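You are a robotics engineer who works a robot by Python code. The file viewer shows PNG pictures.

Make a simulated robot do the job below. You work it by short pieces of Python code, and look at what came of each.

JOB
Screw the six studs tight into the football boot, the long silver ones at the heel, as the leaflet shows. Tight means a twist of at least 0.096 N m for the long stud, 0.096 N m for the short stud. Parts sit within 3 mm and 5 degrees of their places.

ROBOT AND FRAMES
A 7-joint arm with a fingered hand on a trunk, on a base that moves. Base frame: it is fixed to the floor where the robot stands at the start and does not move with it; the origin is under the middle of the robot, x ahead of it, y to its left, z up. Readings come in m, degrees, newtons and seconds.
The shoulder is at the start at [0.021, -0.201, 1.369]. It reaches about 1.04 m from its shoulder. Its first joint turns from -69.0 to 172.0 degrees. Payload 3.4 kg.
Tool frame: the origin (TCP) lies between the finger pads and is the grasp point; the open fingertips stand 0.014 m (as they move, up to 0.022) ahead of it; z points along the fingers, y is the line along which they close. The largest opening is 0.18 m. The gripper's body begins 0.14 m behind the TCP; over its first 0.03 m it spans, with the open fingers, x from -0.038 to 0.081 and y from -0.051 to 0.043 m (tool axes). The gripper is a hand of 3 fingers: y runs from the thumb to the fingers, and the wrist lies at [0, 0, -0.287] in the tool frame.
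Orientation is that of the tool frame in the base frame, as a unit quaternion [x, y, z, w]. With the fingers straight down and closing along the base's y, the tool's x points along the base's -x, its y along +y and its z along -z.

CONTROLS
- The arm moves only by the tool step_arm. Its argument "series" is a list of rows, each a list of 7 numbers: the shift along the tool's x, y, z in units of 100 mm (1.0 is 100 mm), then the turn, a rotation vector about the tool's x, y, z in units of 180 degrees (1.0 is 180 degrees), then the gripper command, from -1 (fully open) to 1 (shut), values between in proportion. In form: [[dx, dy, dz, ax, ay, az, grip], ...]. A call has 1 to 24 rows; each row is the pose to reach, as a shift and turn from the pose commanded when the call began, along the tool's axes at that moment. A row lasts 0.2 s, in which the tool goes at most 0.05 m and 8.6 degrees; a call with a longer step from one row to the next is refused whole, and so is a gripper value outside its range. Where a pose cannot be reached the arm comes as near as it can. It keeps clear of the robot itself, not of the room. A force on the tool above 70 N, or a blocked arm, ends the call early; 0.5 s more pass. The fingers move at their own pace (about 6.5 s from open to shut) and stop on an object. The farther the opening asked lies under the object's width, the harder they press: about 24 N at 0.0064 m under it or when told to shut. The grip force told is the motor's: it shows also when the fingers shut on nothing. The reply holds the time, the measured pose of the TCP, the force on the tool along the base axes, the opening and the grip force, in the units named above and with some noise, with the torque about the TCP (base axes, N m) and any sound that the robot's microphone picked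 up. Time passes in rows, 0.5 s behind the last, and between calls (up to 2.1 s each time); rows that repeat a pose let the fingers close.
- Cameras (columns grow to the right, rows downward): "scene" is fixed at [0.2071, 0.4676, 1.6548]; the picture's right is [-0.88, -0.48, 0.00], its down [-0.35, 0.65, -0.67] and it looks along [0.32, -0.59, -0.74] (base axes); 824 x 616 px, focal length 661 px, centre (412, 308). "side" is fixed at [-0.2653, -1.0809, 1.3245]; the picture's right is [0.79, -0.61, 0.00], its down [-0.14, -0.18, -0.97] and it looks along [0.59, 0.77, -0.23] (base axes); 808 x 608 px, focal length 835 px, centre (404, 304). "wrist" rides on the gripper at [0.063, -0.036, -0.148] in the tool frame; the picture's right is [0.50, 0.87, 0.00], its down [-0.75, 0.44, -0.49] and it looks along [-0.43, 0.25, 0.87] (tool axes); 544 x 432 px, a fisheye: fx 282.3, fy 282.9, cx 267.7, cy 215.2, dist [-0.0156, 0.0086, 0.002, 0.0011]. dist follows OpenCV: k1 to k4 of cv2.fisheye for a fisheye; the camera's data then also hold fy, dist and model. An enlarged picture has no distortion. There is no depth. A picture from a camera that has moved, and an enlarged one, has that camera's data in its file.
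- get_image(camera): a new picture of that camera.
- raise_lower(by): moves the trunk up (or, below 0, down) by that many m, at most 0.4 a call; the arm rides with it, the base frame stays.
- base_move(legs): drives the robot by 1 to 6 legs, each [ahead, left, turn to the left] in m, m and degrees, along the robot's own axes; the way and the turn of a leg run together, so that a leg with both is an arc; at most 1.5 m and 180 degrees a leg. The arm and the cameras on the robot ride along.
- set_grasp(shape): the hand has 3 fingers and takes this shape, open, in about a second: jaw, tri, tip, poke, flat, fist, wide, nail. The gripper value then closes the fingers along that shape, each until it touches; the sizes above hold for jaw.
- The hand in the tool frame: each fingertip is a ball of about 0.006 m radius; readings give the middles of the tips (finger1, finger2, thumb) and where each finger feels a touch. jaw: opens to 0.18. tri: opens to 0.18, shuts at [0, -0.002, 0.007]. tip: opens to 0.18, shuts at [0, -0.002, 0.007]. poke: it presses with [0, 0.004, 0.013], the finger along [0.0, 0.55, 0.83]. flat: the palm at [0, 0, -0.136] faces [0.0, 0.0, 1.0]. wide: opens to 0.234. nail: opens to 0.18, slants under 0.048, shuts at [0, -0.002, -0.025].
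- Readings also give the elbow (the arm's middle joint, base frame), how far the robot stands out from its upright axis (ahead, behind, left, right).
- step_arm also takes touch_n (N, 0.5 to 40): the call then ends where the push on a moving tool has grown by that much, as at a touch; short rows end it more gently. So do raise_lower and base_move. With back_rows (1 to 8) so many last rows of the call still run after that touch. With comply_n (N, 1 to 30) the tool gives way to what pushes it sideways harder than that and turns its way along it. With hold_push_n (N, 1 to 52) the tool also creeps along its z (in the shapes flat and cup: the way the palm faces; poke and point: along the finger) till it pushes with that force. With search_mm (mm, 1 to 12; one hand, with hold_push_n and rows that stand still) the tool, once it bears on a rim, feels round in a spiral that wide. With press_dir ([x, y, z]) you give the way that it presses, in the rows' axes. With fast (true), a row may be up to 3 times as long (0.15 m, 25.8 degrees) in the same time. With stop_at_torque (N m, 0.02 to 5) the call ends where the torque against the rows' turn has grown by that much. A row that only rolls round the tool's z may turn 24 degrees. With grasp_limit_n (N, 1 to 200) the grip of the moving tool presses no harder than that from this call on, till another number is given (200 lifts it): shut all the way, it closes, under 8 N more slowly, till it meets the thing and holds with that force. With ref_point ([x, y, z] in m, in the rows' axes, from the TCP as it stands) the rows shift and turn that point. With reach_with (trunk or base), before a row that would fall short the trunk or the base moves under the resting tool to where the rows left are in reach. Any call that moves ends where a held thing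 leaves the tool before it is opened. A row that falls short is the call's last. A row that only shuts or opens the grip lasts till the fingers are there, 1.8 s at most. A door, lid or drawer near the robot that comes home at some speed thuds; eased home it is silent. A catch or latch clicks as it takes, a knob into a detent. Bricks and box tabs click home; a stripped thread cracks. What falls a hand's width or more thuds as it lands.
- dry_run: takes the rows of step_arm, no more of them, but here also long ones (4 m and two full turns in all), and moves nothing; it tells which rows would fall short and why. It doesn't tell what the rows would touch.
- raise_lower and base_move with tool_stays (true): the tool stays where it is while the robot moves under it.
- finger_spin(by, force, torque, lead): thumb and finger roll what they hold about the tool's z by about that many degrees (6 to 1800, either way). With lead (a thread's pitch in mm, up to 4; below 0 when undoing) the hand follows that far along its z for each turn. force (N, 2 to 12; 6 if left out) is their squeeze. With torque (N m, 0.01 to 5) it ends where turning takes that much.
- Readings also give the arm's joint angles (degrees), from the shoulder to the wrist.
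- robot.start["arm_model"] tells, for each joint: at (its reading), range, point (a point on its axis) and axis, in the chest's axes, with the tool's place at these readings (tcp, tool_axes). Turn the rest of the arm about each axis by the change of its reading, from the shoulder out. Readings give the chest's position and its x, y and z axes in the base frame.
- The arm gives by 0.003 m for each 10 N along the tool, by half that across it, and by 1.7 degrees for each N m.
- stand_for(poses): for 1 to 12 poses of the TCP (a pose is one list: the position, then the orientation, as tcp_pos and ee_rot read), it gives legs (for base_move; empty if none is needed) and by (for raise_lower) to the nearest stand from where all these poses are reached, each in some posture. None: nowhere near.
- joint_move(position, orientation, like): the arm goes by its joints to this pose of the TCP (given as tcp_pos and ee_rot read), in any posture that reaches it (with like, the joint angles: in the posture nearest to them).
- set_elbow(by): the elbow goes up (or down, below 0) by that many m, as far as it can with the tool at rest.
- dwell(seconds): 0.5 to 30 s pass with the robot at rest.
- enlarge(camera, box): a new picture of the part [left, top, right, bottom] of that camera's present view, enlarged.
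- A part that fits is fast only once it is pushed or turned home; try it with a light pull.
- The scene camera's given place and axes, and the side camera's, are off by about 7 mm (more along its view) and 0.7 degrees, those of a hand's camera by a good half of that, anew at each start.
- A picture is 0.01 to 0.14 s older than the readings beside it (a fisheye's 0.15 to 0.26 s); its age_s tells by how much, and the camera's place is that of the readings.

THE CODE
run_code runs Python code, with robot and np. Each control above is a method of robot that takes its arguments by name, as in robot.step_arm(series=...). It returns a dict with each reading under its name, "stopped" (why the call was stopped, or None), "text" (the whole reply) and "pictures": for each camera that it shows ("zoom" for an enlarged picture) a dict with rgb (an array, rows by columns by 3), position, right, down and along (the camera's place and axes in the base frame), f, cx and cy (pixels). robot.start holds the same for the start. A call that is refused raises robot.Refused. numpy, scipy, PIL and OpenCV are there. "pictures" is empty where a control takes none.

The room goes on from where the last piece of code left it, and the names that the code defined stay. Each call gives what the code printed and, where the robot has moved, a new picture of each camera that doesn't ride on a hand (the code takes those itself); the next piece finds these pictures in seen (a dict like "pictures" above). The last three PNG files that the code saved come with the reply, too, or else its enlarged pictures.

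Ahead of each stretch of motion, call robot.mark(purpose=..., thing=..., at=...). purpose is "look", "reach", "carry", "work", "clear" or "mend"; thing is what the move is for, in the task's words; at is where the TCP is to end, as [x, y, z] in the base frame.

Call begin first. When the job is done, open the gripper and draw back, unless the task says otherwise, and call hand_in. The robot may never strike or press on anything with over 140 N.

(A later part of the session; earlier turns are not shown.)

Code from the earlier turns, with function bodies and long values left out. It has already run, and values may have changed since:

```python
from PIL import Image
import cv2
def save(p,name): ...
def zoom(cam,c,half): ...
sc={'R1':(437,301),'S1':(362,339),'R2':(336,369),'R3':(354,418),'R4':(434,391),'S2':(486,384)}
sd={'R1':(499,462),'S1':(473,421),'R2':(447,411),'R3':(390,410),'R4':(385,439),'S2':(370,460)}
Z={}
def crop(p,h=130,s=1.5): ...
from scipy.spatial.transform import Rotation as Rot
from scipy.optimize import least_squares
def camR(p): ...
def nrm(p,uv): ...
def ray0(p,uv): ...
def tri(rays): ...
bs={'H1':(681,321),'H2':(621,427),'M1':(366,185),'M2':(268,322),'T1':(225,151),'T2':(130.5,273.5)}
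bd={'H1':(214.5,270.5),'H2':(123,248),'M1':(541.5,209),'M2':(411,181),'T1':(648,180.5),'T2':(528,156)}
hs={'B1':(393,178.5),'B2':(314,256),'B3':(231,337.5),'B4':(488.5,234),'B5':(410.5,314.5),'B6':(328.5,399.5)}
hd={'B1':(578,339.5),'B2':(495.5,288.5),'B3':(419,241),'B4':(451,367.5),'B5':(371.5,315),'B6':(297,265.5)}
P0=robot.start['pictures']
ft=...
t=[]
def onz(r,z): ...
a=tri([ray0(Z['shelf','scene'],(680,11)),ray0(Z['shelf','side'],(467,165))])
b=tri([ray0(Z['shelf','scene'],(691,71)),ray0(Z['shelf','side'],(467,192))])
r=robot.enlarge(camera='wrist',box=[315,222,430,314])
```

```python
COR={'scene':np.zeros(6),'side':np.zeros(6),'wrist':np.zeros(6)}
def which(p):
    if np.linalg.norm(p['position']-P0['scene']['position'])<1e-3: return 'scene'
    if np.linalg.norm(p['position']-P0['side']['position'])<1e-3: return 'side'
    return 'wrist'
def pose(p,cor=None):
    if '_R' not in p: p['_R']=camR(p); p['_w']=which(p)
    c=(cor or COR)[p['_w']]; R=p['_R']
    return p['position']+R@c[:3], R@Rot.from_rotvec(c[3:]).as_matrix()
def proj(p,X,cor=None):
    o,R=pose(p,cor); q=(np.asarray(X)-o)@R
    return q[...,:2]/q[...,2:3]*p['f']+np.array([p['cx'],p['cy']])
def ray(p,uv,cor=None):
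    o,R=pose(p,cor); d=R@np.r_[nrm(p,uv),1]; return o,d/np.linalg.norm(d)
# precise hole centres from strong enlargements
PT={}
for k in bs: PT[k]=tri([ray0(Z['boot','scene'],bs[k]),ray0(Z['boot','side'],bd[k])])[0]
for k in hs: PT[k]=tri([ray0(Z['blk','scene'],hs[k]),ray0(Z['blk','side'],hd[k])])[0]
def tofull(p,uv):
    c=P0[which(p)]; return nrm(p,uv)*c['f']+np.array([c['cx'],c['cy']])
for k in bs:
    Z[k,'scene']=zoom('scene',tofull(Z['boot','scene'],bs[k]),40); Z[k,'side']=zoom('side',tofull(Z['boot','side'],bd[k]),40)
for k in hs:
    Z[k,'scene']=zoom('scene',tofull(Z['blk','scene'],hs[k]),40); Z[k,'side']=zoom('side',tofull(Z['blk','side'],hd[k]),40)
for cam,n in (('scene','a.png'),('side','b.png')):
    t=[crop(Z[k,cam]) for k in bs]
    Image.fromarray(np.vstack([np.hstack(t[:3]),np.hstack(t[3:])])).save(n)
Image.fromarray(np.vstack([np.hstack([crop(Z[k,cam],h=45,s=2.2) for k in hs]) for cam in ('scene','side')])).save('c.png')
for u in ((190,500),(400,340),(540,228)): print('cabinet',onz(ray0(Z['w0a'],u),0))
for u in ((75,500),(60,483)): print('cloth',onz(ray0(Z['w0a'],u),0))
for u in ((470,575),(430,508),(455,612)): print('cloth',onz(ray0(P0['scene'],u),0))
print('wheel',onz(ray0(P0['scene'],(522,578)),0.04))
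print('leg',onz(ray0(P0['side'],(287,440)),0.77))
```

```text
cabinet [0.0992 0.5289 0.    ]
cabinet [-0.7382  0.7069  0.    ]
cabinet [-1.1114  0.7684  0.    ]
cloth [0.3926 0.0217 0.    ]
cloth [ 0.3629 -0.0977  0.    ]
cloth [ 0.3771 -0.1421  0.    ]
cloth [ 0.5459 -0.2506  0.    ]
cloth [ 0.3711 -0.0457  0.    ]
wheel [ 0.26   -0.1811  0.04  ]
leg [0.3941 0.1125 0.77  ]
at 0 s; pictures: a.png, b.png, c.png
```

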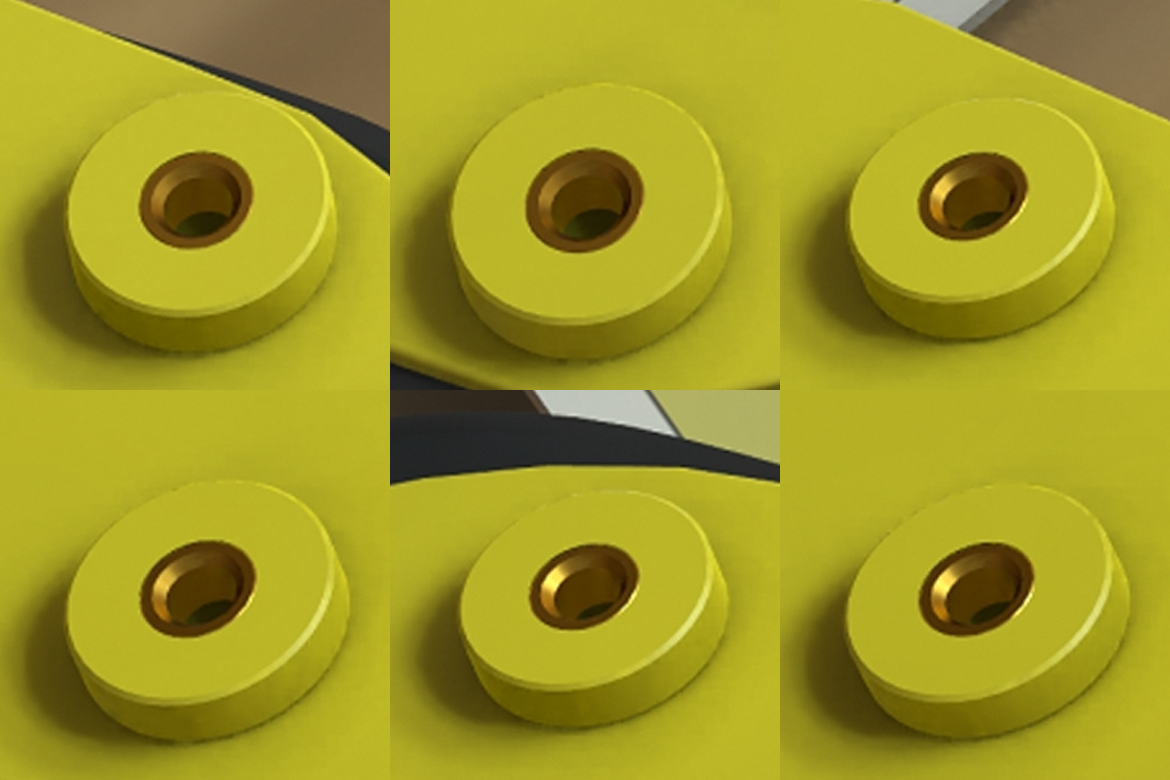

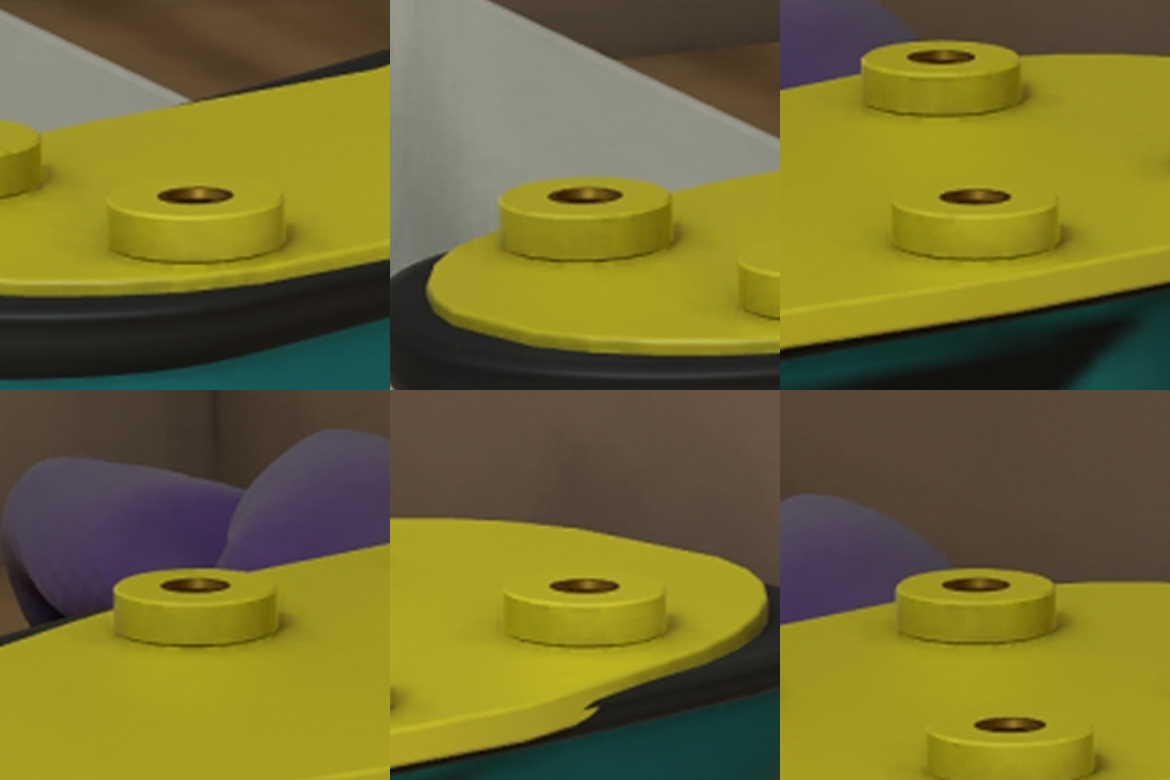

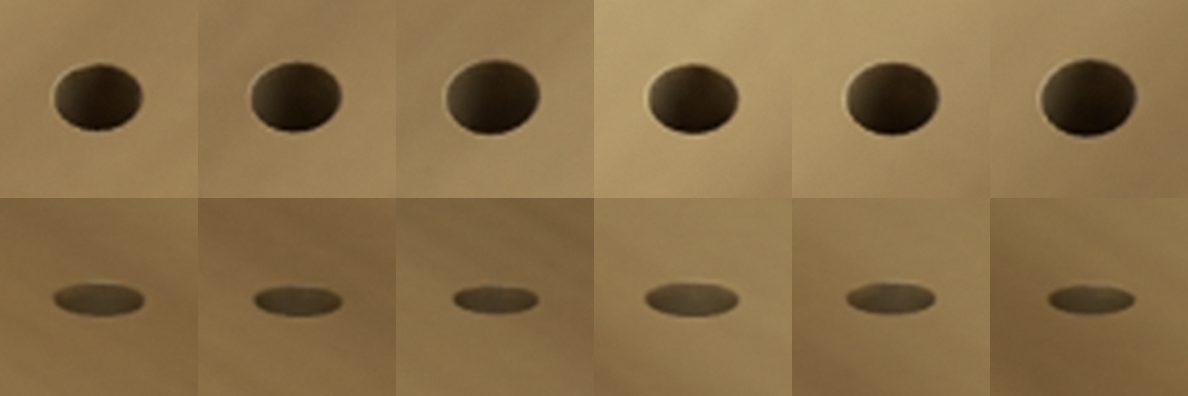

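```python
def blob(p,c=None,h=70,ch=1,frac=0.72):
    im=p['rgb'][...,ch].astype(float);H,W=im.shape
    if c is None: c=(W//2,H//2)
    x0,y0=max(int(c[0])-h,0),max(int(c[1])-h,0)
    s=cv2.GaussianBlur(im[y0:int(c[1])+h,x0:int(c[0])+h],(0,0),0.6)
    S=4; s=cv2.resize(s,None,fx=S,fy=S,interpolation=cv2.INTER_CUBIC)
    m=(s<np.median(s)*frac).astype(np.uint8)
    cs,_=cv2.findContours(m,cv2.RETR_EXTERNAL,cv2.CHAIN_APPROX_NONE)
    cc=((c[0]-x0)*S,(c[1]-y0)*S)
    cs=[k for k in cs if len(k)>40]
    k=min(cs,key=lambda k:np.linalg.norm(k.reshape(-1,2).mean(0)-cc))
    k=cv2.convexHull(k);M=cv2.moments(k)
    e=cv2.fitEllipse(k)
    return np.array([(M['m10']/M['m00']+.5)/S+x0,(M['m01']/M['m00']+.5)/S+y0]),np.array(e[1])/S
OBS=[] # (pic,uv,name,sigma)
for k in PT:
    for cam in ('scene','side'):
        uv,ax=blob(Z[k,cam],frac=0.72 if k[0]!='B' else (0.65 if cam=='scene' else 0.8)); OBS.append((Z[k,cam],uv,k,0.5))
        print(k,cam,uv,ax*np.linalg.norm(PT[k]-Z[k,cam]['position'])/Z[k,cam]['f']*1000)
for k,u in {'B1':(173,285),'B2':(231,326),'B3':(287,366),'B4':(238,233),'B5':(297,278),'B6':(353,319)}.items():
    uv,ax=blob(Z['w0b'],u,h=14,frac=0.8); print(k,uv); OBS.append((Z['w0b'],uv,k,0.7))
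# hex vertices: (index, level) level 0 = thread side, 1 = dome side
def tl(cam,x,y):
    cx,cy=(412,308) if cam=='scene' else (404,304)
    return np.array([cx-130+(x%390+.5)/1.5,cy-130+(y%390+.5)/1.5])
HV={('R1','scene'):([(124,248),(188,294),(269,275)],[(144,124),(227,121),(290,163),(271,227),(189,240),(125,198)]),
('S1','scene'):([(554,293),(643,277)],[(493,190),(550,241),(640,229),(670,160)]),
('R2','scene'):([(902,272),(988,298),(1064,250)],[(889,148),(966,102),(1051,127),(1060,202),(984,248),(896,222)]),
('R3','scene'):([(133,506),(231,489),(289,570),(257,662),(158,679),(98,598)],[(250,489),(307,567),(274,659)]),
('R4','scene'):([(497,614),(545,681),(642,681),(688,612)],[(542,495),(640,495),(689,563),(644,632),(545,632),(496,566)]),
('S2','scene'):([(955,474),(962,538),(925,620),(877,648),(908,499)],[(1025,503),(1033,567),(996,654),(947,679)]),
('R1','side'):([(103,243),(186,267),(276,251)],[(105,163),(188,183),(278,169),(280,130),(108,123)]),
('S1','side'):([(574,307),(655,298)],[(503,214),(574,235),(656,227),(666,193)]),
('R2','side'):([(1045,241)],[(879,158),(907,190),(989,194),(1046,171)]),
('R3','side'):([(102,598),(146,572),(223,535),(253,524)],[(134,663),(177,638),(254,601),(284,589)]),
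('R4','side'):([(500,630),(553,661),(645,660),(685,624)],[(499,553),(552,581),(646,579),(685,546)]),
('S2','side'):([(972,462),(1058,499),(1103,566)],[(930,523),(1017,560),(1062,629),(891,557)])}
def hexv(x,af,hh):
    a=np.arange(6)*np.pi/3; r=af/np.sqrt(3)
    L=np.array([[ [r*np.cos(t),r*np.sin(t),z] for t in a] for z in (0,hh)])
    return L@Rot.from_rotvec(x[3:]).as_matrix().T+x[:3]
names=list(PT)
def ba():
    def f(x):
        cor={'scene':x[0:6],'side':x[6:12],'wrist':x[12:18]}; P={k:x[18+3*i:21+3*i] for i,k in enumerate(names)}
        r=[(proj(p,P[k],cor)-uv)/s for p,uv,k,s in OBS]
        sg=np.array([.004,.004,.007,.007,.007,.007])
        r+= [cor['scene']/sg,cor['side']/sg,cor['wrist']/sg/0.55]
        for g in (list(bs),list(hs)):
            z=np.array([P[k][2] for k in g]); r.append((z-z.mean())/0.0001)
        return np.concatenate(r)
    s=least_squares(f,np.r_[COR['scene'],COR['side'],COR['wrist'],np.concatenate([PT[k] for k in names])],x_scale=1e-3)
    x=s.x; COR.update({'scene':x[0:6],'side':x[6:12],'wrist':x[12:18]}); PT.update({k:x[18+3*i:21+3*i] for i,k in enumerate(names)})
    print('cost',s.cost,COR)
ba()
for k in PT: print(k,PT[k])
def fitstud(obs,x0,free=False,af=0.018,hh=0.009):
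    def f(x):
        V=hexv(x[:6],*(x[6:8] if free else (af,hh))); r=[]
        for p,lv,uv in obs:
            q=proj(p,V[lv])-uv; r.append(q[np.argmin(np.linalg.norm(q,axis=1))])
        return np.concatenate(r)
    return least_squares(f,np.r_[x0,af,hh] if free else x0,x_scale=([1e-3]*3+[.1]*3+([1e-3]*2 if free else [])))
def rot_to(a):
    a=np.array(a,float);a/=np.linalg.norm(a); v=np.cross([0,0,1],a); n=np.linalg.norm(v)
    return Rot.from_rotvec(v/n*np.arctan2(n,a[2])) if n>1e-9 else Rot.identity()
ST={};SOBS={}
for k in sc:
    SOBS[k]=obs=[(Z[k,cam],lv,tl(cam,*u)) for cam in ('scene','side') for lv in (0,1) for u in HV[k,cam][lv]]
    c=tri([ray(P0['scene'],sc[k]),ray(P0['side'],sd[k])])[0]
    ax={'R3':(0.1,-0.5,-0.85),'S2':(-.8,-.4,-.45)}.get(k,(0,0,1))
    s=min([fitstud(obs,np.r_[c-0.005*np.array(ax),(rot_to(ax)*Rot.from_euler('z',a,degrees=True)).as_rotvec()],True) for a in (0,20,40)],key=lambda s:s.cost)
    ST[k]=s.x[:6]; R=Rot.from_rotvec(s.x[3:6]).as_matrix()
    print(k,'rms',np.sqrt(2*s.cost/len(s.fun)).round(2),s.x[:3],'axis',R[:,2],'vertex',R[:,0],np.degrees(np.arctan2(R[1,0],R[0,0]))%60,s.x[6:]*1000)
```

```text
H1 scene [412.615  311.6551] [7.6991 9.3302]
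H1 side [404.3002 304.6469] [2.0843 9.0819]
H2 scene [411.6215 312.0111] [7.9893 9.549 ]
H2 side [404.1216 304.733 ] [2.0279 9.0314]
M1 scene [410.3398 309.032 ] [7.2808 9.7738]
M1 side [404.1283 305.4358] [2.0267 8.9939]
M2 scene [413.5383 310.7123] [ 7.6359 10.1576]
M2 side [404.1046 304.6433] [1.675  8.6553]
T1 scene [410.9516 309.2562] [ 7.1995 10.0795]
T1 side [403.7983 304.9201] [1.9174 8.9633]
T2 scene [412.5887 310.9324] [ 7.5054 10.4551]
T2 side [404.5917 304.2571] [1.6075 8.5863]
B1 scene [412.0167 307.6881] [4.9181 6.3734]
B1 side [404.276  305.5583] [2.4075 6.6926]
B2 scene [411.8869 307.4833] [5.0362 6.394 ]
B2 side [404.7377 306.1836] [2.2996 6.7548]
B3 scene [411.4063 307.4492] [5.1808 6.4093]
B3 side [404.6614 305.548 ] [2.1834 6.7058]
B4 scene [412.4929 308.4435] [5.0193 6.3912]
B4 side [403.3515 305.5854] [2.4149 6.6468]
B5 scene [413.1559 308.329 ] [5.155  6.4156]
B5 side [403.9334 305.1706] [2.3054 6.5906]
B6 scene [412.3111 308.0738] [5.2791 6.4037]
B6 side [404.4847 305.775 ] [2.2281 6.6866]
B1 [172.6158 285.0225]
B2 [231.238 326.582]
B3 [287.008  366.0879]
B4 [238.5299 233.7161]
B5 [297.388  277.7732]
B6 [353.2107 319.5422]
cost 3.1765220155437675 {'scene': array([ 0.0008,  0.0013, -0.0018,  0.0018, -0.0017,  0.0008]), 'side': array([-0.0023,  0.0038,  0.0069,  0.    , -0.0012,  0.0021]), 'wrist': array([-0.0012,  0.0008, -0.0036, -0.0027,  0.0004,  0.0001])}
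H1 [0.5279 0.1406 0.9732]
H2 [0.5218 0.1838 0.9732]
M1 [0.6592 0.1471 0.9731]
M2 [0.6506 0.208  0.9731]
T1 [0.7134 0.1597 0.9731]
T2 [0.7055 0.2157 0.9731]
B1 [ 0.558  -0.1643  0.8196]
B2 [ 0.5665 -0.1104  0.8196]
B3 [ 0.5749 -0.0565  0.8196]
B4 [ 0.5071 -0.1563  0.8196]
B5 [ 0.5155 -0.1024  0.8196]
B6 [ 0.5239 -0.0485  0.8196]
R1 rms 1.46 [ 0.5467 -0.2441  0.8069] axis [-0.0088  0.0217  0.9997] vertex [ 0.7225  0.6913 -0.0086] 43.73608542840226 [16.863   8.6008]
S1 rms 0.61 [ 0.6181 -0.1074  0.8069] axis [-0.0028 -0.0018  1.    ] vertex [0.7505 0.6608 0.0033] 41.364780156172614 [16.7917  8.377 ]
R2 rms 0.47 [ 0.6217 -0.0345  0.8068] axis [-0.0233 -0.0123  0.9997] vertex [0.9881 0.152  0.0249] 8.746013868357128 [16.7303  8.4353]
R3 rms 0.79 [0.5466 0.0309 0.814 ] axis [ 0.1394 -0.5505 -0.8231] vertex [ 0.8817 -0.3094  0.3563] 40.663154120425546 [16.7411  8.2313]
R4 rms 0.88 [ 0.464  -0.0722  0.8068] axis [0.0127 0.0061 0.9999] vertex [ 0.8754  0.4833 -0.0141] 28.90189015272572 [16.808   8.6127]
S2 rms 0.81 [ 0.4053 -0.1207  0.8143] axis [-0.8273 -0.3312 -0.4537] vertex [-0.0357 -0.7751  0.6309] 27.364582210446883 [16.6993  8.3264]
at 0 s; pictures: none, as the robot has not moved
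```

```python
AF,HH=0.0168,0.0084
PROF={'S':[(0.0013,-0.0062),(0.0025,-0.0048),(0.0025,0),(0.0077,HH),(0.0055,0.0188),(0.0038,0.0208),(0.0015,0.0218)],
      'R':[(0.0013,-0.0062),(0.0025,-0.0048),(0.0025,0),(0.0080,HH),(0.0062,0.0108),(0.0042,0.0128),(0.002,0.0137)]}
def drawstud(p,x,kind,s=3,h=100,col=(0,255,255),c=None):
    R=Rot.from_rotvec(x[3:6]).as_matrix()
    if c is None: c=proj(p,x[:3]+R[:,2]*0.006)
    x0,y0=int(c[0])-h,int(c[1])-h
    M=np.array([[s,0,-x0*s+(s-1)/2],[0,s,-y0*s+(s-1)/2]],float)
    im=cv2.warpAffine(p['rgb'],M,(int(2*h*s),int(2*h*s)),flags=cv2.INTER_CUBIC)
    def pl(X,cl=True):
        q=(proj(p,X)-[x0,y0])*s-.5; cv2.polylines(im,[(q*16).round().astype(np.int32)],cl,col,1,cv2.LINE_AA,4)
    V=hexv(x[:6],AF,HH); pl(V[0]);pl(V[1])
    for i in range(6): pl(V[:,i],False)
    a=np.linspace(0,2*np.pi,40)
    for r,z in PROF[kind]: pl(np.c_[r*np.cos(a),r*np.sin(a),z+0*a]@R.T+x[:3])
    return im
for k in ST: ST[k]=fitstud(SOBS[k],ST[k],False,AF,HH).x
Image.fromarray(np.vstack([np.hstack([drawstud(Z[k,cam],ST[k],k[0],s=2.2) for k in ('S1','S2','R3')]) for cam in ('scene','side')])).save('a.png')
Image.fromarray(np.vstack([np.hstack([drawstud(Z[k,cam],ST[k],k[0],s=2.2) for k in ('R1','R2','R4')]) for cam in ('scene','side')])).save('b.png')
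```

```text
at 0 s; pictures: a.png, b.png
```

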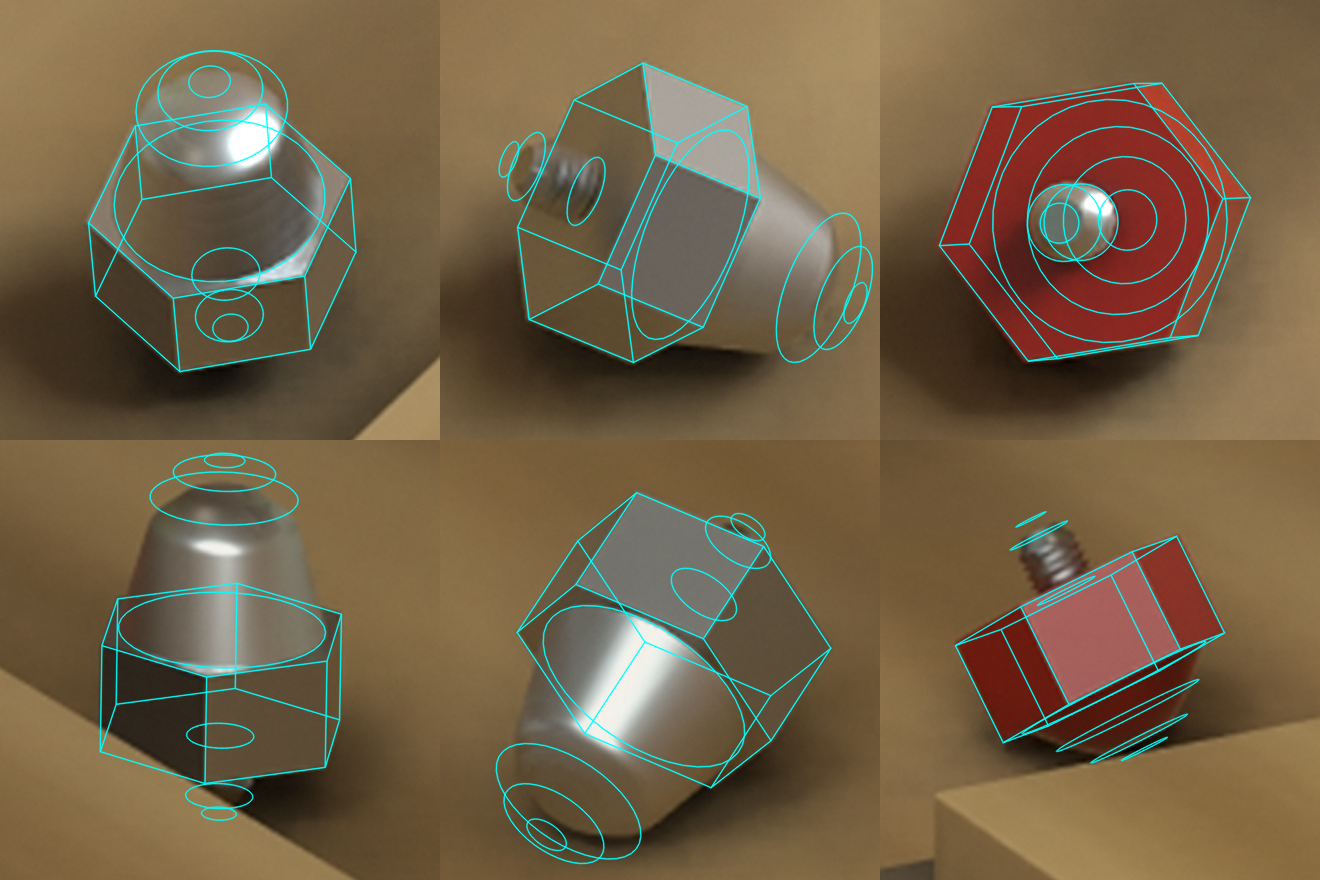

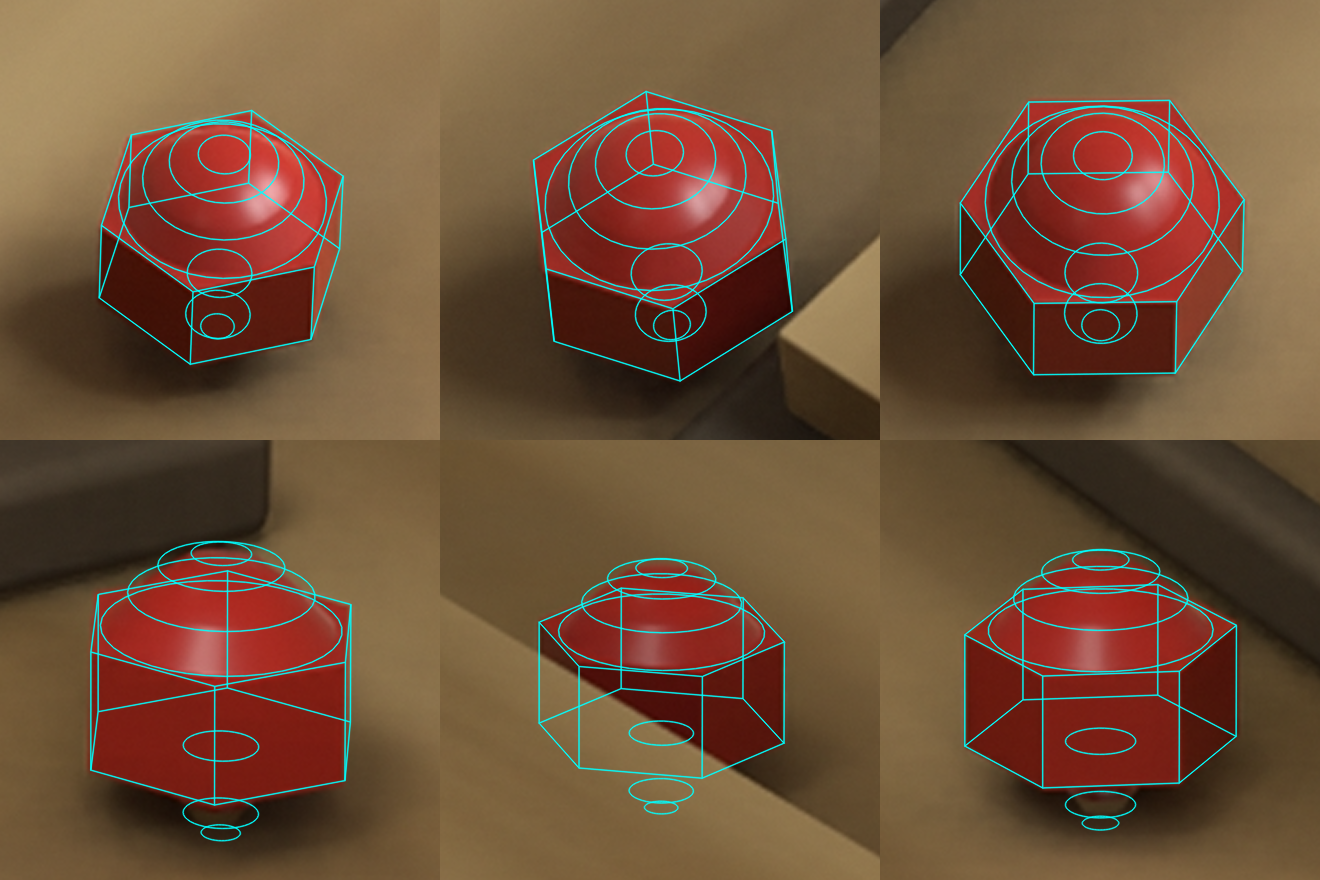

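```python
PROF={'S':[(0.0013,-0.0054),(0.0024,-0.0042),(0.0024,0),(0.0077,HH),(0.0055,0.0165),(0.0038,0.0184),(0.0015,0.0194)],
      'R':[(0.0013,-0.0054),(0.0024,-0.0042),(0.0024,0),(0.0078,HH),(0.0058,0.0108),(0.0038,0.0126),(0.002,0.0134)]}
AM=robot.start['arm_model']
def fk(q,chest,CA):
    R=np.eye(3);t=np.zeros(3);pts=[]
    for i in range(7):
        p=np.array(AM['point'][i]);a=np.array(AM['axis'][i]);a=a/np.linalg.norm(a)
        pts.append(R@p+t)
        Ri=Rot.from_rotvec(a*np.radians(q[i]-AM['at'][i])).as_matrix()
        t=t+R@(p-Ri@p);R=R@Ri
    TA=Rot.from_matrix(np.array(AM['tool_axes']).T).as_matrix()
    return CA@(R@np.array(AM['tcp'])+t)+chest,CA@R@TA,np.array(pts)@CA.T+chest
s=robot.start
print(fk(s['joint angles'],np.array(s['chest position']),np.array(s['chest axes']).T))
def Rdown(thumb_az):
    y=-np.array([np.cos(np.radians(thumb_az)),np.sin(np.radians(thumb_az)),0]);z=np.array([0,0,-1.]);return np.array([np.cross(y,z),y,z]).T
def Rtilt(thumb_az,psi): # psi>0 : thumb side high
    return Rdown(thumb_az)@Rot.from_euler('x',psi,degrees=True).as_matrix()
print(Rtilt(0,80))
def PQ(p,R): return list(map(float,p))+list(map(float,Rot.from_matrix(R).as_quat()))
poses=[PQ(ST['S1'][:3]+[0,0,.013],Rdown(-110)),PQ(ST['R1'][:3]+[0,0,.013],Rdown(-110)),PQ(ST['S2'][:3]+[0,0,.005],Rdown(-160)),PQ(ST['R3'][:3]+[0,0,.005],Rtilt(-76,-10)),
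 PQ(PT['T2']+[0,0,.013],Rdown(-110)),PQ(PT['T1']+[0,0,.013],Rdown(-110)),PQ(PT['H2']+[0,0,.013],Rdown(-110)),PQ(PT['B5']+[0,0,.018],Rtilt(-9,80)),PQ(PT['B4']+[0,0,.018],Rtilt(80,80))]
print(robot.stand_for(poses=poses)['text'])
t=[]
for c in ((338,379),(392,412)): t.append(crop(zoom('scene',c,40),h=200,s=1.5))
Z['bc1']=zoom('scene',(338,379),40);Z['bc2']=zoom('scene',(392,412),40)
Image.fromarray(np.hstack(t)).save('a.png')
Z['bc3']=zoom('side',(438,461),40);Z['bc4']=zoom('side',(384,420),40)
Image.fromarray(np.hstack([crop(Z[k],h=200,s=1.5) for k in ('bc3','bc4')])).save('b.png')
```

```text
(array([ 0.3411, -0.5254,  1.1531]), array([[-1.    , -0.0016, -0.0007],
       [-0.0016,  1.    , -0.0062],
       [ 0.0007, -0.0062, -1.    ]]), array([[ 0.021 , -0.1252,  1.3678],
       [ 0.021 , -0.2001,  1.3678],
       [-0.0007, -0.3132,  1.3756],
       [-0.0201, -0.5828,  1.3991],
       [ 0.0953, -0.5643,  1.4155],
       [ 0.3412, -0.5236,  1.4403],
       [ 0.3412, -0.524 ,  1.3853]]))
[[ 0.     -0.1736  0.9848]
 [-1.      0.      0.    ]
 [ 0.     -0.9848 -0.1736]]
legs: [[0.15, 0.15, 0.0]]
by: -0.1
at 0 s; pictures: scene, side, a.png, b.png
```

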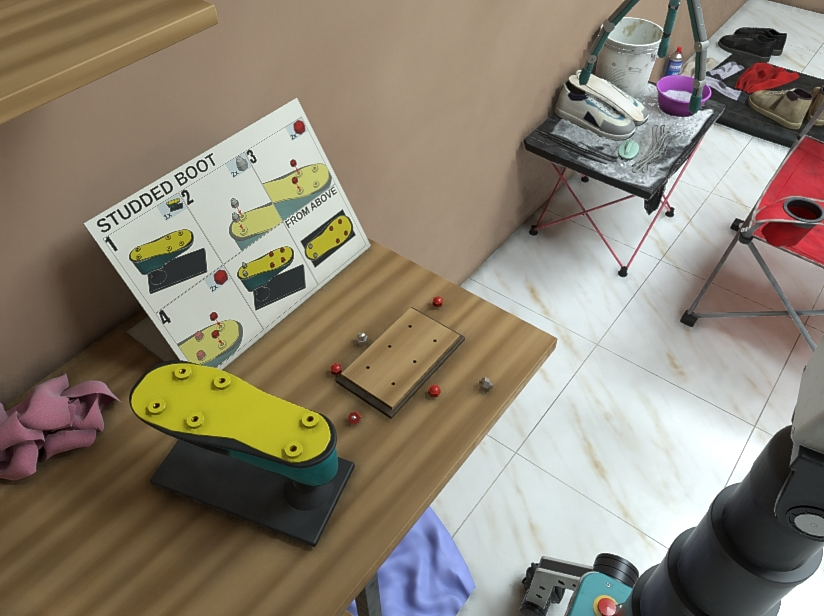

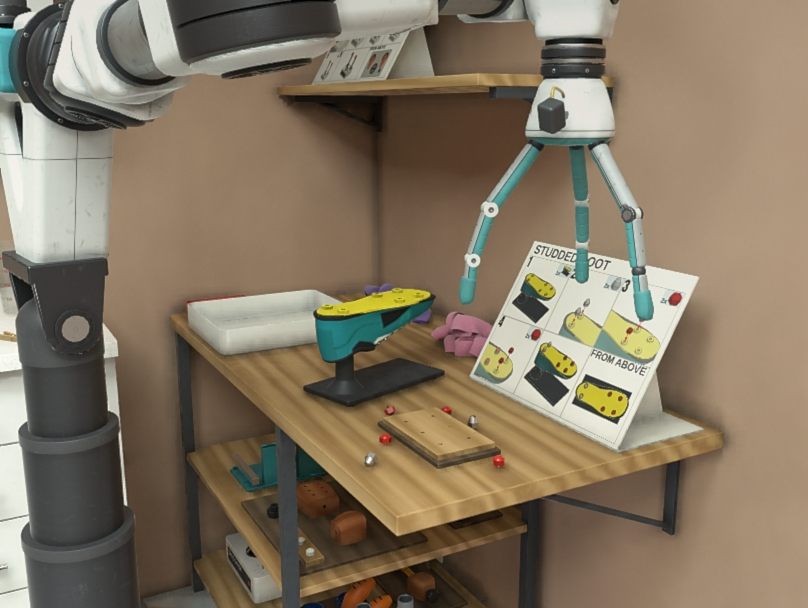

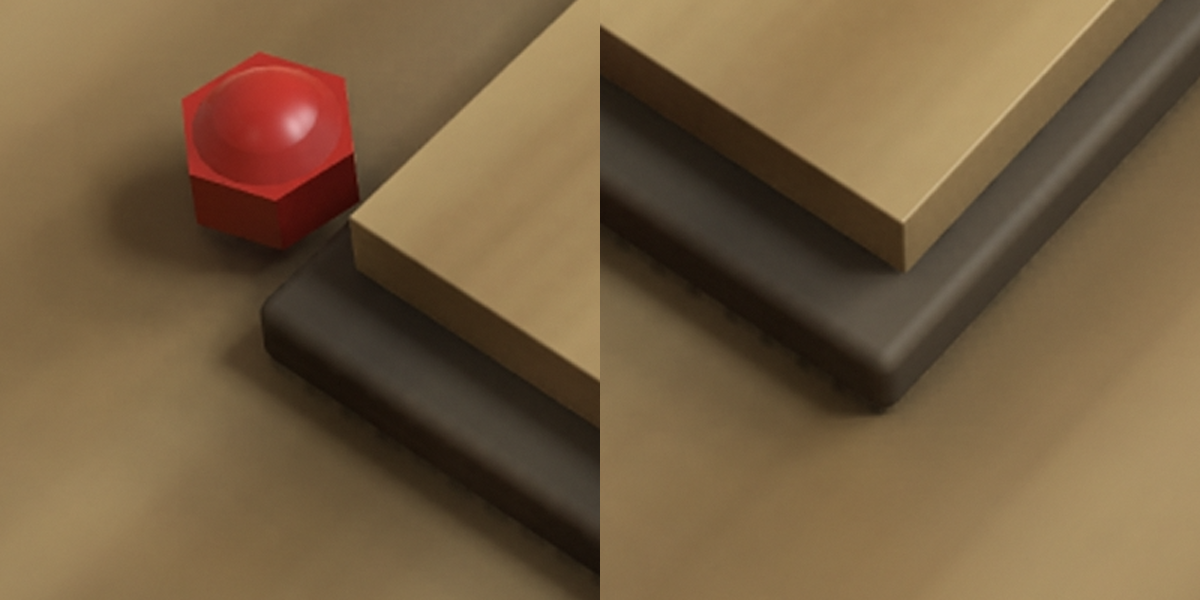

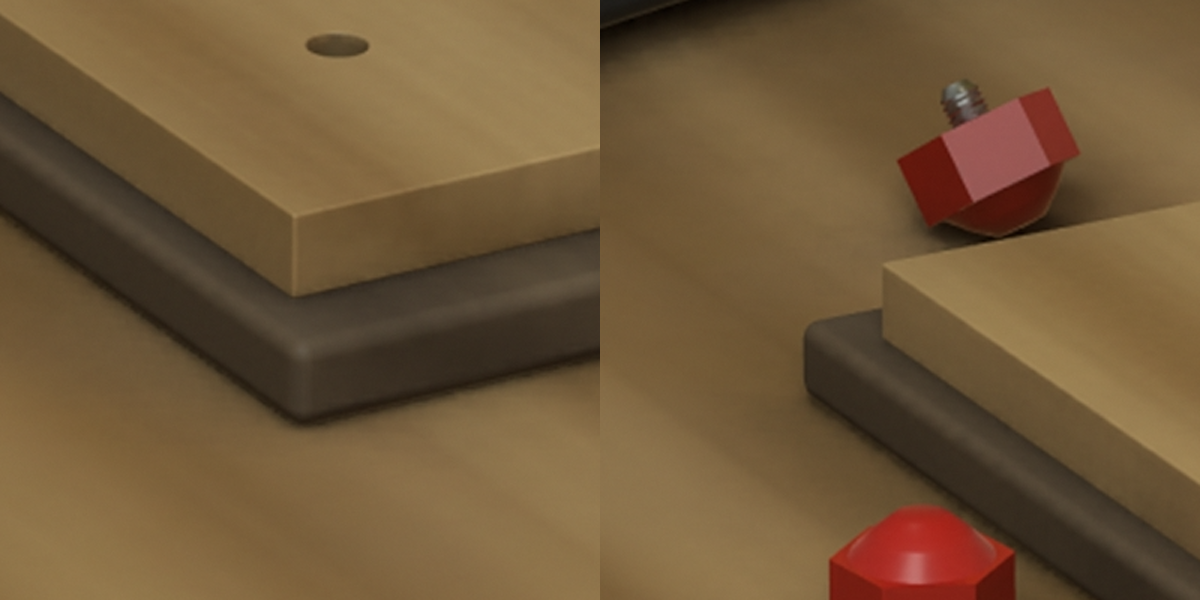

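```python
def t2(cam,x,y,h=200,s=1.5):
    cx,cy=(412,308) if cam=='scene' else (404,304)
    return np.array([cx-h+(x+.5)/s,cy-h+(y+.5)/s])
def blkframe():
    c=np.mean([PT[k] for k in hs],0)
    ey=(PT['B3']+PT['B6']-PT['B1']-PT['B4']);ey[2]=0;ey/=np.linalg.norm(ey)
    return c,np.array([np.cross(ey,[0,0,1]),ey,[0,0,1]]).T
bc,BR=blkframe(); L=lambda X:((X-bc)@BR*1000).round(1)
print(np.degrees(np.arctan2(BR[1,0],BR[0,0])))
print('wood top',L(tri([ray(Z['bc2'],t2('scene',303,223)),ray(Z['bc4'],t2('side',283,262))])[0]))
print('wood bot',L(tri([ray(Z['bc2'],t2('scene',305,273)),ray(Z['bc4'],t2('side',283,337))])[0]))
print('wood top2',L(onz(ray(Z['bc1'],t2('scene',350,218)),bc[2])))
for k in ST: print(k,L(ST[k][:3]))
def drawlines(p,segs,c=None,h=200,s=1.5,col=(0,255,255)):
    H,W=p['rgb'].shape[:2]
    if c is None:c=(W//2,H//2)
    x0,y0=int(c[0])-h,int(c[1])-h
    M=np.array([[s,0,-x0*s+(s-1)/2],[0,s,-y0*s+(s-1)/2]],float)
    im=cv2.warpAffine(p['rgb'],M,(int(2*h*s),int(2*h*s)),flags=cv2.INTER_CUBIC)
    for X in segs:
        q=(proj(p,X)-[x0,y0])*s-.5; cv2.polylines(im,[(q*16).round().astype(np.int32)],False,col,1,cv2.LINE_AA,4)
    return im
def rect(hx,hy,z): return np.array([[hx,hy,z],[-hx,hy,z],[-hx,-hy,z],[hx,-hy,z],[hx,hy,z]])/1000@BR.T+bc
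segs=[rect(51.3,89,0),rect(56.5,96,-9),rect(56.5,96,-18)]
Image.fromarray(np.vstack([np.hstack([drawlines(Z[k],segs) for k in g]) for g in (('bc1','bc2'),('bc3','bc4'))])).save('a.png')
RNG=np.array(AM['range'])
def ik(p,R,chest,CA,q0,w=0.0003):
    q0=np.clip(q0,RNG[:,0]+1,RNG[:,1]-1)
    def f(q):
        a,B,_=fk(q,chest,CA); return np.r_[(a-p)*10,Rot.from_matrix(B@R.T).as_rotvec(),(q-q0)*w]
    s=least_squares(f,q0,bounds=(RNG[:,0],RNG[:,1])); return s.x,np.linalg.norm(s.fun[:6])
nm=['S1','R1','S2','R3','T2','T1','H2','B5t','B4t']
for (bx,by,hd,dz) in ((0.04,0.2,0,-0.1),(0.03,0.15,15,-0.1),(0.0,0.1,30,-0.1)):
    CA=Rot.from_euler('z',hd,degrees=True).as_matrix(); ch=np.array([bx,by,dz])+CA@np.array([0.0023,-0.0077,1.3673]); print(bx,by,hd,dz)
    for n,P in zip(nm,poses):
        q,e=ik(np.array(P[:3]),Rot.from_quat(P[3:]).as_matrix(),ch,CA,np.array([70,50,-60,80,80,-80,-65.]))
        pts=fk(q,ch,CA)[2]; print('  ',n,q.round(0),round(e,3),'elbow',pts[3],'d',np.linalg.norm(pts[5]-pts[1]).round(3))
```

```text
-8.88712187678386
wood top [-51.3  89.2   0.1]
wood bot [-51.4  89.2  -8.6]
wood top2 [51.3 89.3  0. ]
R1 [  26.9 -135.1  -12.5]
S1 [ 76.3  10.9 -12.8]
R2 [ 68.6  83.5 -12.7]
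R3 [-15.7 136.5  -5.5]
R4 [-81.3  21.9 -12.7]
S2 [-131.9  -35.1   -5.3]
0.04 0.2 0 -0.1
   S1 [ 57.  50. -69.  97.  70. -87. -27.] 0.0 elbow [ 0.2934 -0.2784  1.1361] d 0.59
   R1 [ 53.  69. -69. 102.  75. -79. -37.] 0.0 elbow [ 0.2014 -0.3489  1.1811] d 0.567
   S2 [ 44.  77. -72. 135.  64. -78.  39.] 0.001 elbow [ 0.1484 -0.3688  1.1947] d 0.4
   R3 [ 55.  49. -71. 112.  74. -83. -46.] 0.0 elbow [ 0.2934 -0.2721  1.1237] d 0.525
   T2 [  80.    9.  -72.   71.   75. -102.  -11.] 0.0 elbow [ 0.4412 -0.033   1.2101] d 0.68
   T1 [  79.   15.  -71.   74.   76. -102.  -15.] 0.0 elbow [ 0.4353 -0.073   1.2084] d 0.672
   H2 [  75.   28.  -73.  118.   83. -105.   17.] 0.001 elbow [ 0.4052 -0.1551  1.1877] d 0.496
   B5t [  37.   64. -111.  112.  -57.  -83.  -46.] 0.001 elbow [ 0.1716 -0.3329  1.1074] d 0.424
   B4t [  44.   63.  -99.   51.    6.   88. -142.] 0.002 elbow [ 0.1992 -0.3285  1.1201] d 0.701
0.03 0.15 15 -0.1
   S1 [ 52.  67. -68. 107.  73. -81. -16.] 0.001 elbow [ 0.3332 -0.3315  1.1717] d 0.545
   R1 [ 52.  87. -77. 114.  78. -68. -27.] 0.001 elbow [ 0.2423 -0.397   1.2474] d 0.516
   S2 [ 47.  91. -84. 143.  59. -68.  53.] 0.001 elbow [ 0.2238 -0.404   1.2546] d 0.354
   R3 [ 51.  63. -70. 120.  74. -77. -35.] 0.0 elbow [ 0.3456 -0.3137  1.1519] d 0.487
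   T2 [  77.   24.  -69.   80.   76. -103.   -3.] 0.0 elbow [ 0.4811 -0.0674  1.2014] d 0.655
   T1 [  76.   30.  -68.   83.   76. -103.   -6.] 0.0 elbow [ 0.4749 -0.1113  1.2003] d 0.642
   H2 [  73.   39.  -70.  122.   84. -104.   25.] 0.001 elbow [ 0.4563 -0.1689  1.1888] d 0.475
   B5t [  32.   65. -113.  116.  -52. -100.  -43.] 0.001 elbow [ 0.2762 -0.3405  1.1041] d 0.405
   B4t [  25.   79.  -91.   71.   19.   79. -154.] 0.001 elbow [ 0.2404 -0.3862  1.1763] d 0.655
0.0 0.1 30 -0.1
   S1 [ 51.  82. -73. 111.  77. -72.  -9.] 0.001 elbow [ 0.3696 -0.3525  1.2246] d 0.527
   R1 [ 54. 101. -87. 119.  80. -58. -20.] 0.001 elbow [ 0.2802 -0.4121  1.2981] d 0.493
   S2 [ 49. 100. -91. 144.  62. -61.  60.] 0.054 elbow [ 0.2867 -0.4094  1.2942] d 0.35
   R3 [ 49.  76. -71. 122.  75. -68. -28.] 0.001 elbow [ 0.3882 -0.3296  1.1977] d 0.473
   T2 [  75.   36.  -66.   81.   76. -103.    1.] 0.0 elbow [ 0.4979 -0.0799  1.2009] d 0.65
   T1 [  74.   43.  -65.   85.   77. -103.   -2.] 0.0 elbow [ 0.493  -0.1266  1.2014] d 0.635
   H2 [  71.   50.  -67.  123.   84. -103.   29.] 0.001 elbow [ 0.4806 -0.1739  1.1951] d 0.473
   B5t [  29.   66. -114.  118.  -43. -113.  -37.] 0.001 elbow [ 0.3559 -0.3182  1.1036] d 0.399
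   B4t [  20.   87. -102.   82.   38.   80. -170.] 0.001 elbow [ 0.3186 -0.3898  1.2235] d 0.632
at 0 s; pictures: a.png
```

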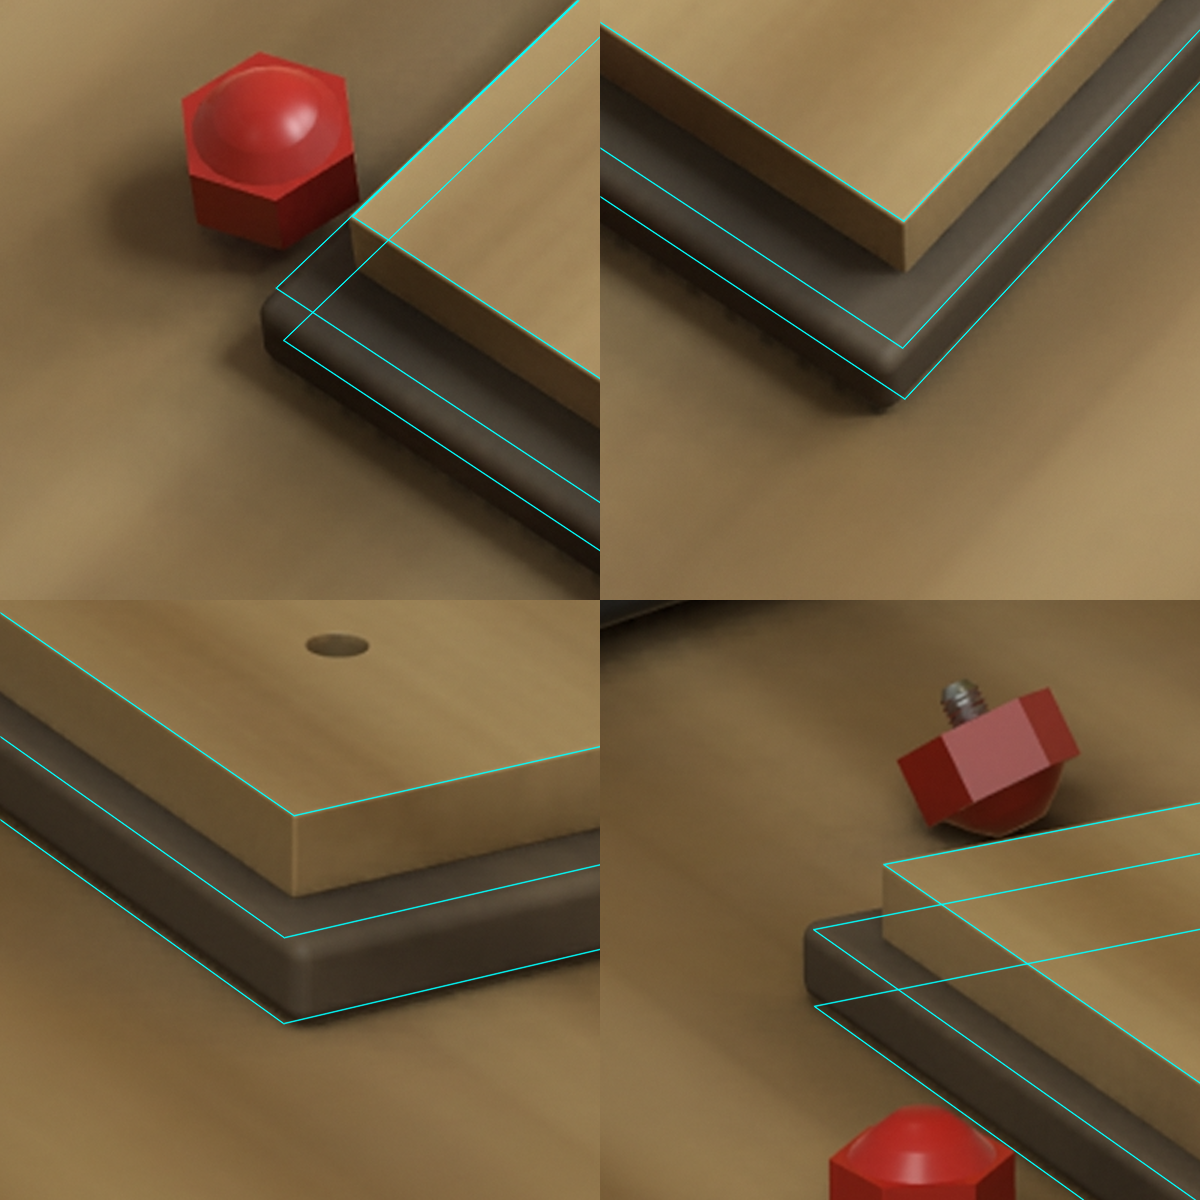

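```python
LAST=robot.start
def show(r,keys=('stopped','clock','tcp_pos','ee_rot','ft_force','moment','grip_width','grasp_force')):
    global LAST
    LAST=r; print(r['text'])
robot.mark(purpose='reach',thing='first long silver stud',at=[0.618,-0.107,0.82])
show(robot.set_grasp(shape='tip'))
show(robot.base_move(legs=[[0.04,0.17,0]]))
r=robot.get_image(camera='wrist'); W=r['pictures']['wrist']; save(W,'a.png'); print(r['text'],r.keys())
```

```text
clock: 0.9
tcp_pos: [0.3426, -0.5334, 1.1521]
ee_rot: [0.001, 1.0, -0.001, 0.0]
ft_force: [0.0, -0.7, 0.4]
moment: [-0.05, 0.01, 0.01]
grip_width: 0.18
grasp_force: 0.0
shape: tip
fingertips: [[0.082, 0.0484, 0.007], [-0.0826, 0.0475, 0.007], [-0.0001, -0.0964, 0.0071]]
joint angles: [70.5, 101.4, -60.8, 124.8, 98.6, -96.1, -65.2]
elbow: [-0.0174, -0.5845, 1.3997]
trunk travel left (down, up): [-0.474, 0.068]
robot x, y, heading: [-0.0002, 0.001, 0.1]
stands out: [0.435, 0.256, 0.235, 0.665]
chest position: [0.0023, -0.0077, 1.3673]
chest axes: [[1.0, 0.0, -0.0035], [0.0, 1.0, 0.0063], [0.0035, -0.0063, 1.0]]
clock: 3.0
tcp_pos: [0.3837, -0.3609, 1.15]
ee_rot: [-0.002, 1.0, -0.001, -0.001]
ft_force: [0.3, 0.5, -0.8]
moment: [-0.02, 0.01, -0.01]
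grip_width: 0.18
grasp_force: 0.0
shape: tip
fingertips: [[0.082, 0.0484, 0.007], [-0.0826, 0.0475, 0.007], [-0.0001, -0.0964, 0.0071]]
joint angles: [70.5, 101.4, -60.8, 124.9, 98.5, -96.0, -65.2]
elbow: [0.0226, -0.4125, 1.401]
trunk travel left (down, up): [-0.474, 0.068]
robot x, y, heading: [0.0409, 0.1728, 0.4]
stands out: [0.435, 0.281, 0.267, 0.664]
chest position: [0.0424, 0.1639, 1.3683]
chest axes: [[1.0, 0.0019, -0.0035], [-0.0018, 1.0, 0.0057], [0.0035, -0.0057, 1.0]]
taken dict_keys(['stopped', 'text', 'taken', 'pictures'])
at 3 s; pictures: scene, side, a.png
```

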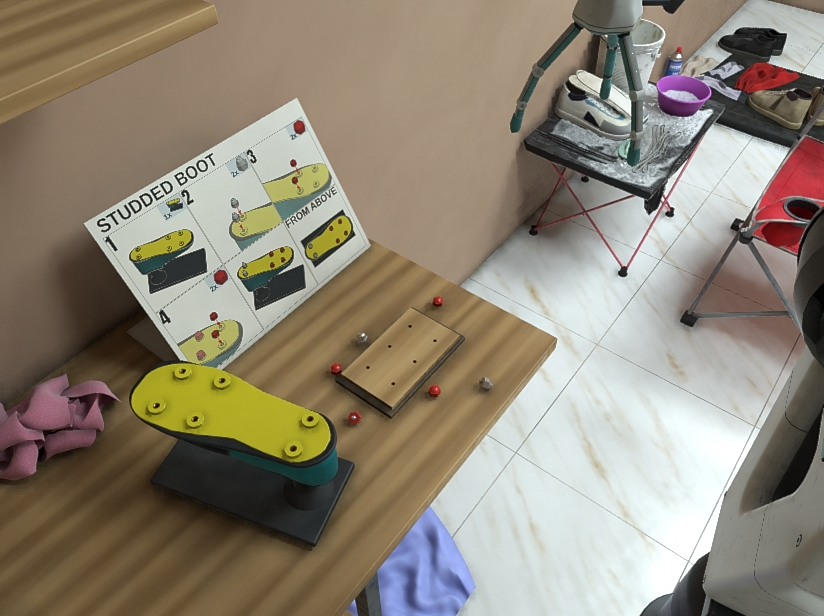

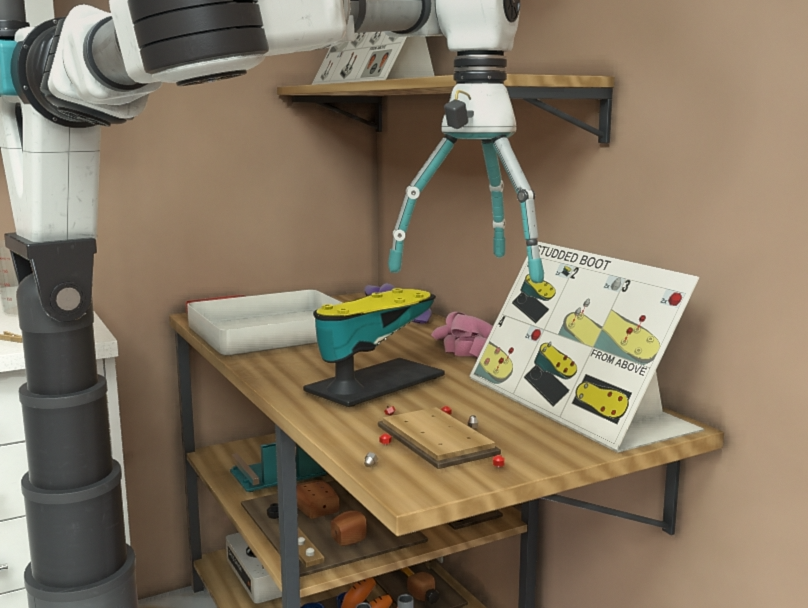

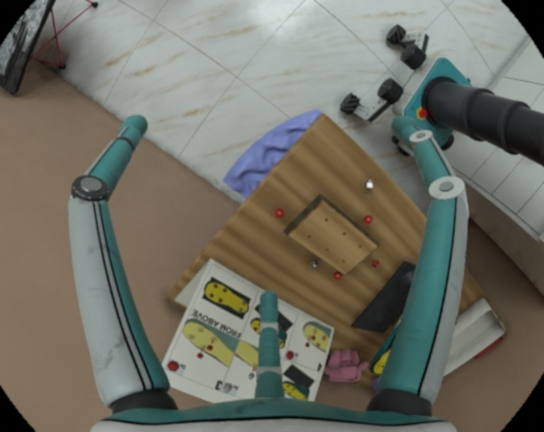

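```python
def fishproj(W,X):
    o,R=pose(W); q=(np.asarray(X)-o)@R; r=np.hypot(q[0],q[1]); th=np.arctan2(r,q[2]); k=W['dist']
    td=th*(1+k[0]*th**2+k[1]*th**4+k[2]*th**6+k[3]*th**8)
    return np.array([W['cx']+W['f']*td*q[0]/r,W['cy']+W['fy']*td*q[1]/r])
def wimg(): return robot.get_image(camera='wrist')['pictures']['wrist']
def wzoom(W,X,half):
    c=fishproj(W,X); c=np.clip(c,[half,half],[544-half,432-half])
    return robot.enlarge(camera='wrist',box=[c[0]-half,c[1]-half,c[0]+half,c[1]+half])['pictures']['zoom']
def fzoom(cam,X,half=40): return zoom(cam,proj(P0[cam],X),half)
for i in range(4):
    W=wimg(); print(W['position'],W['right'],W['along'],W['age_s'])
Z['w1']=p=wzoom(W,bc,50); print(p['position'])
def addholes(p,keys,h=14,frac=0.8,sig=0.7,off=(0,0)):
    for k in keys:
        u=proj(p,PT[k]); uv,ax=blob(p,u+off,h=h,frac=frac); print(k,uv,uv-u,ax); OBS.append((p,uv,k,sig))
Image.fromarray(drawlines(p,[np.array([PT[k] for k in hs])],h=272,s=1.5)).save('a.png')
def tcp(r=None):
    r=r or LAST; return np.array(r['tcp_pos']),Rot.from_quat(r['ee_rot']).as_matrix()
def tips(r=None):
    r=r or LAST; p,R=tcp(r); return np.array(r['fingertips'])@R.T+p
def ball(p,X,rad=0.006):
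    o,_=pose(p); d=X-o; d/=np.linalg.norm(d); a=np.cross(d,[0.1,0.2,1]);a/=np.linalg.norm(a);b=np.cross(d,a);t=np.linspace(0,2*np.pi,50)[:,None]
    return X+rad*(np.cos(t)*a+np.sin(t)*b)
rows=[]
for cam in ('scene','side'):
    row=[]
    for i,X in enumerate(tips()):
        Z['tip1',i,cam]=p=fzoom(cam,X); row.append(drawlines(p,[ball(p,X)],h=200,s=1))
    rows.append(np.hstack(row))
Image.fromarray(np.vstack(rows)).save('b.png'); R_1=LAST
```

```text
[ 0.3236 -0.3981  1.2985] [-0.5033  0.8641 -0.0002] [ 0.4248  0.2473 -0.8709] 0.163
[ 0.3236 -0.3981  1.2985] [-0.5033  0.8641 -0.0002] [ 0.4248  0.2473 -0.8709] 0.163
[ 0.3236 -0.3981  1.2985] [-0.5033  0.8641 -0.0002] [ 0.4248  0.2473 -0.8709] 0.163
[ 0.3236 -0.3981  1.2985] [-0.5033  0.8641 -0.0002] [ 0.4248  0.2473 -0.8709] 0.163
[ 0.3236 -0.3981  1.2985]
at 3 s; pictures: a.png, b.png
```

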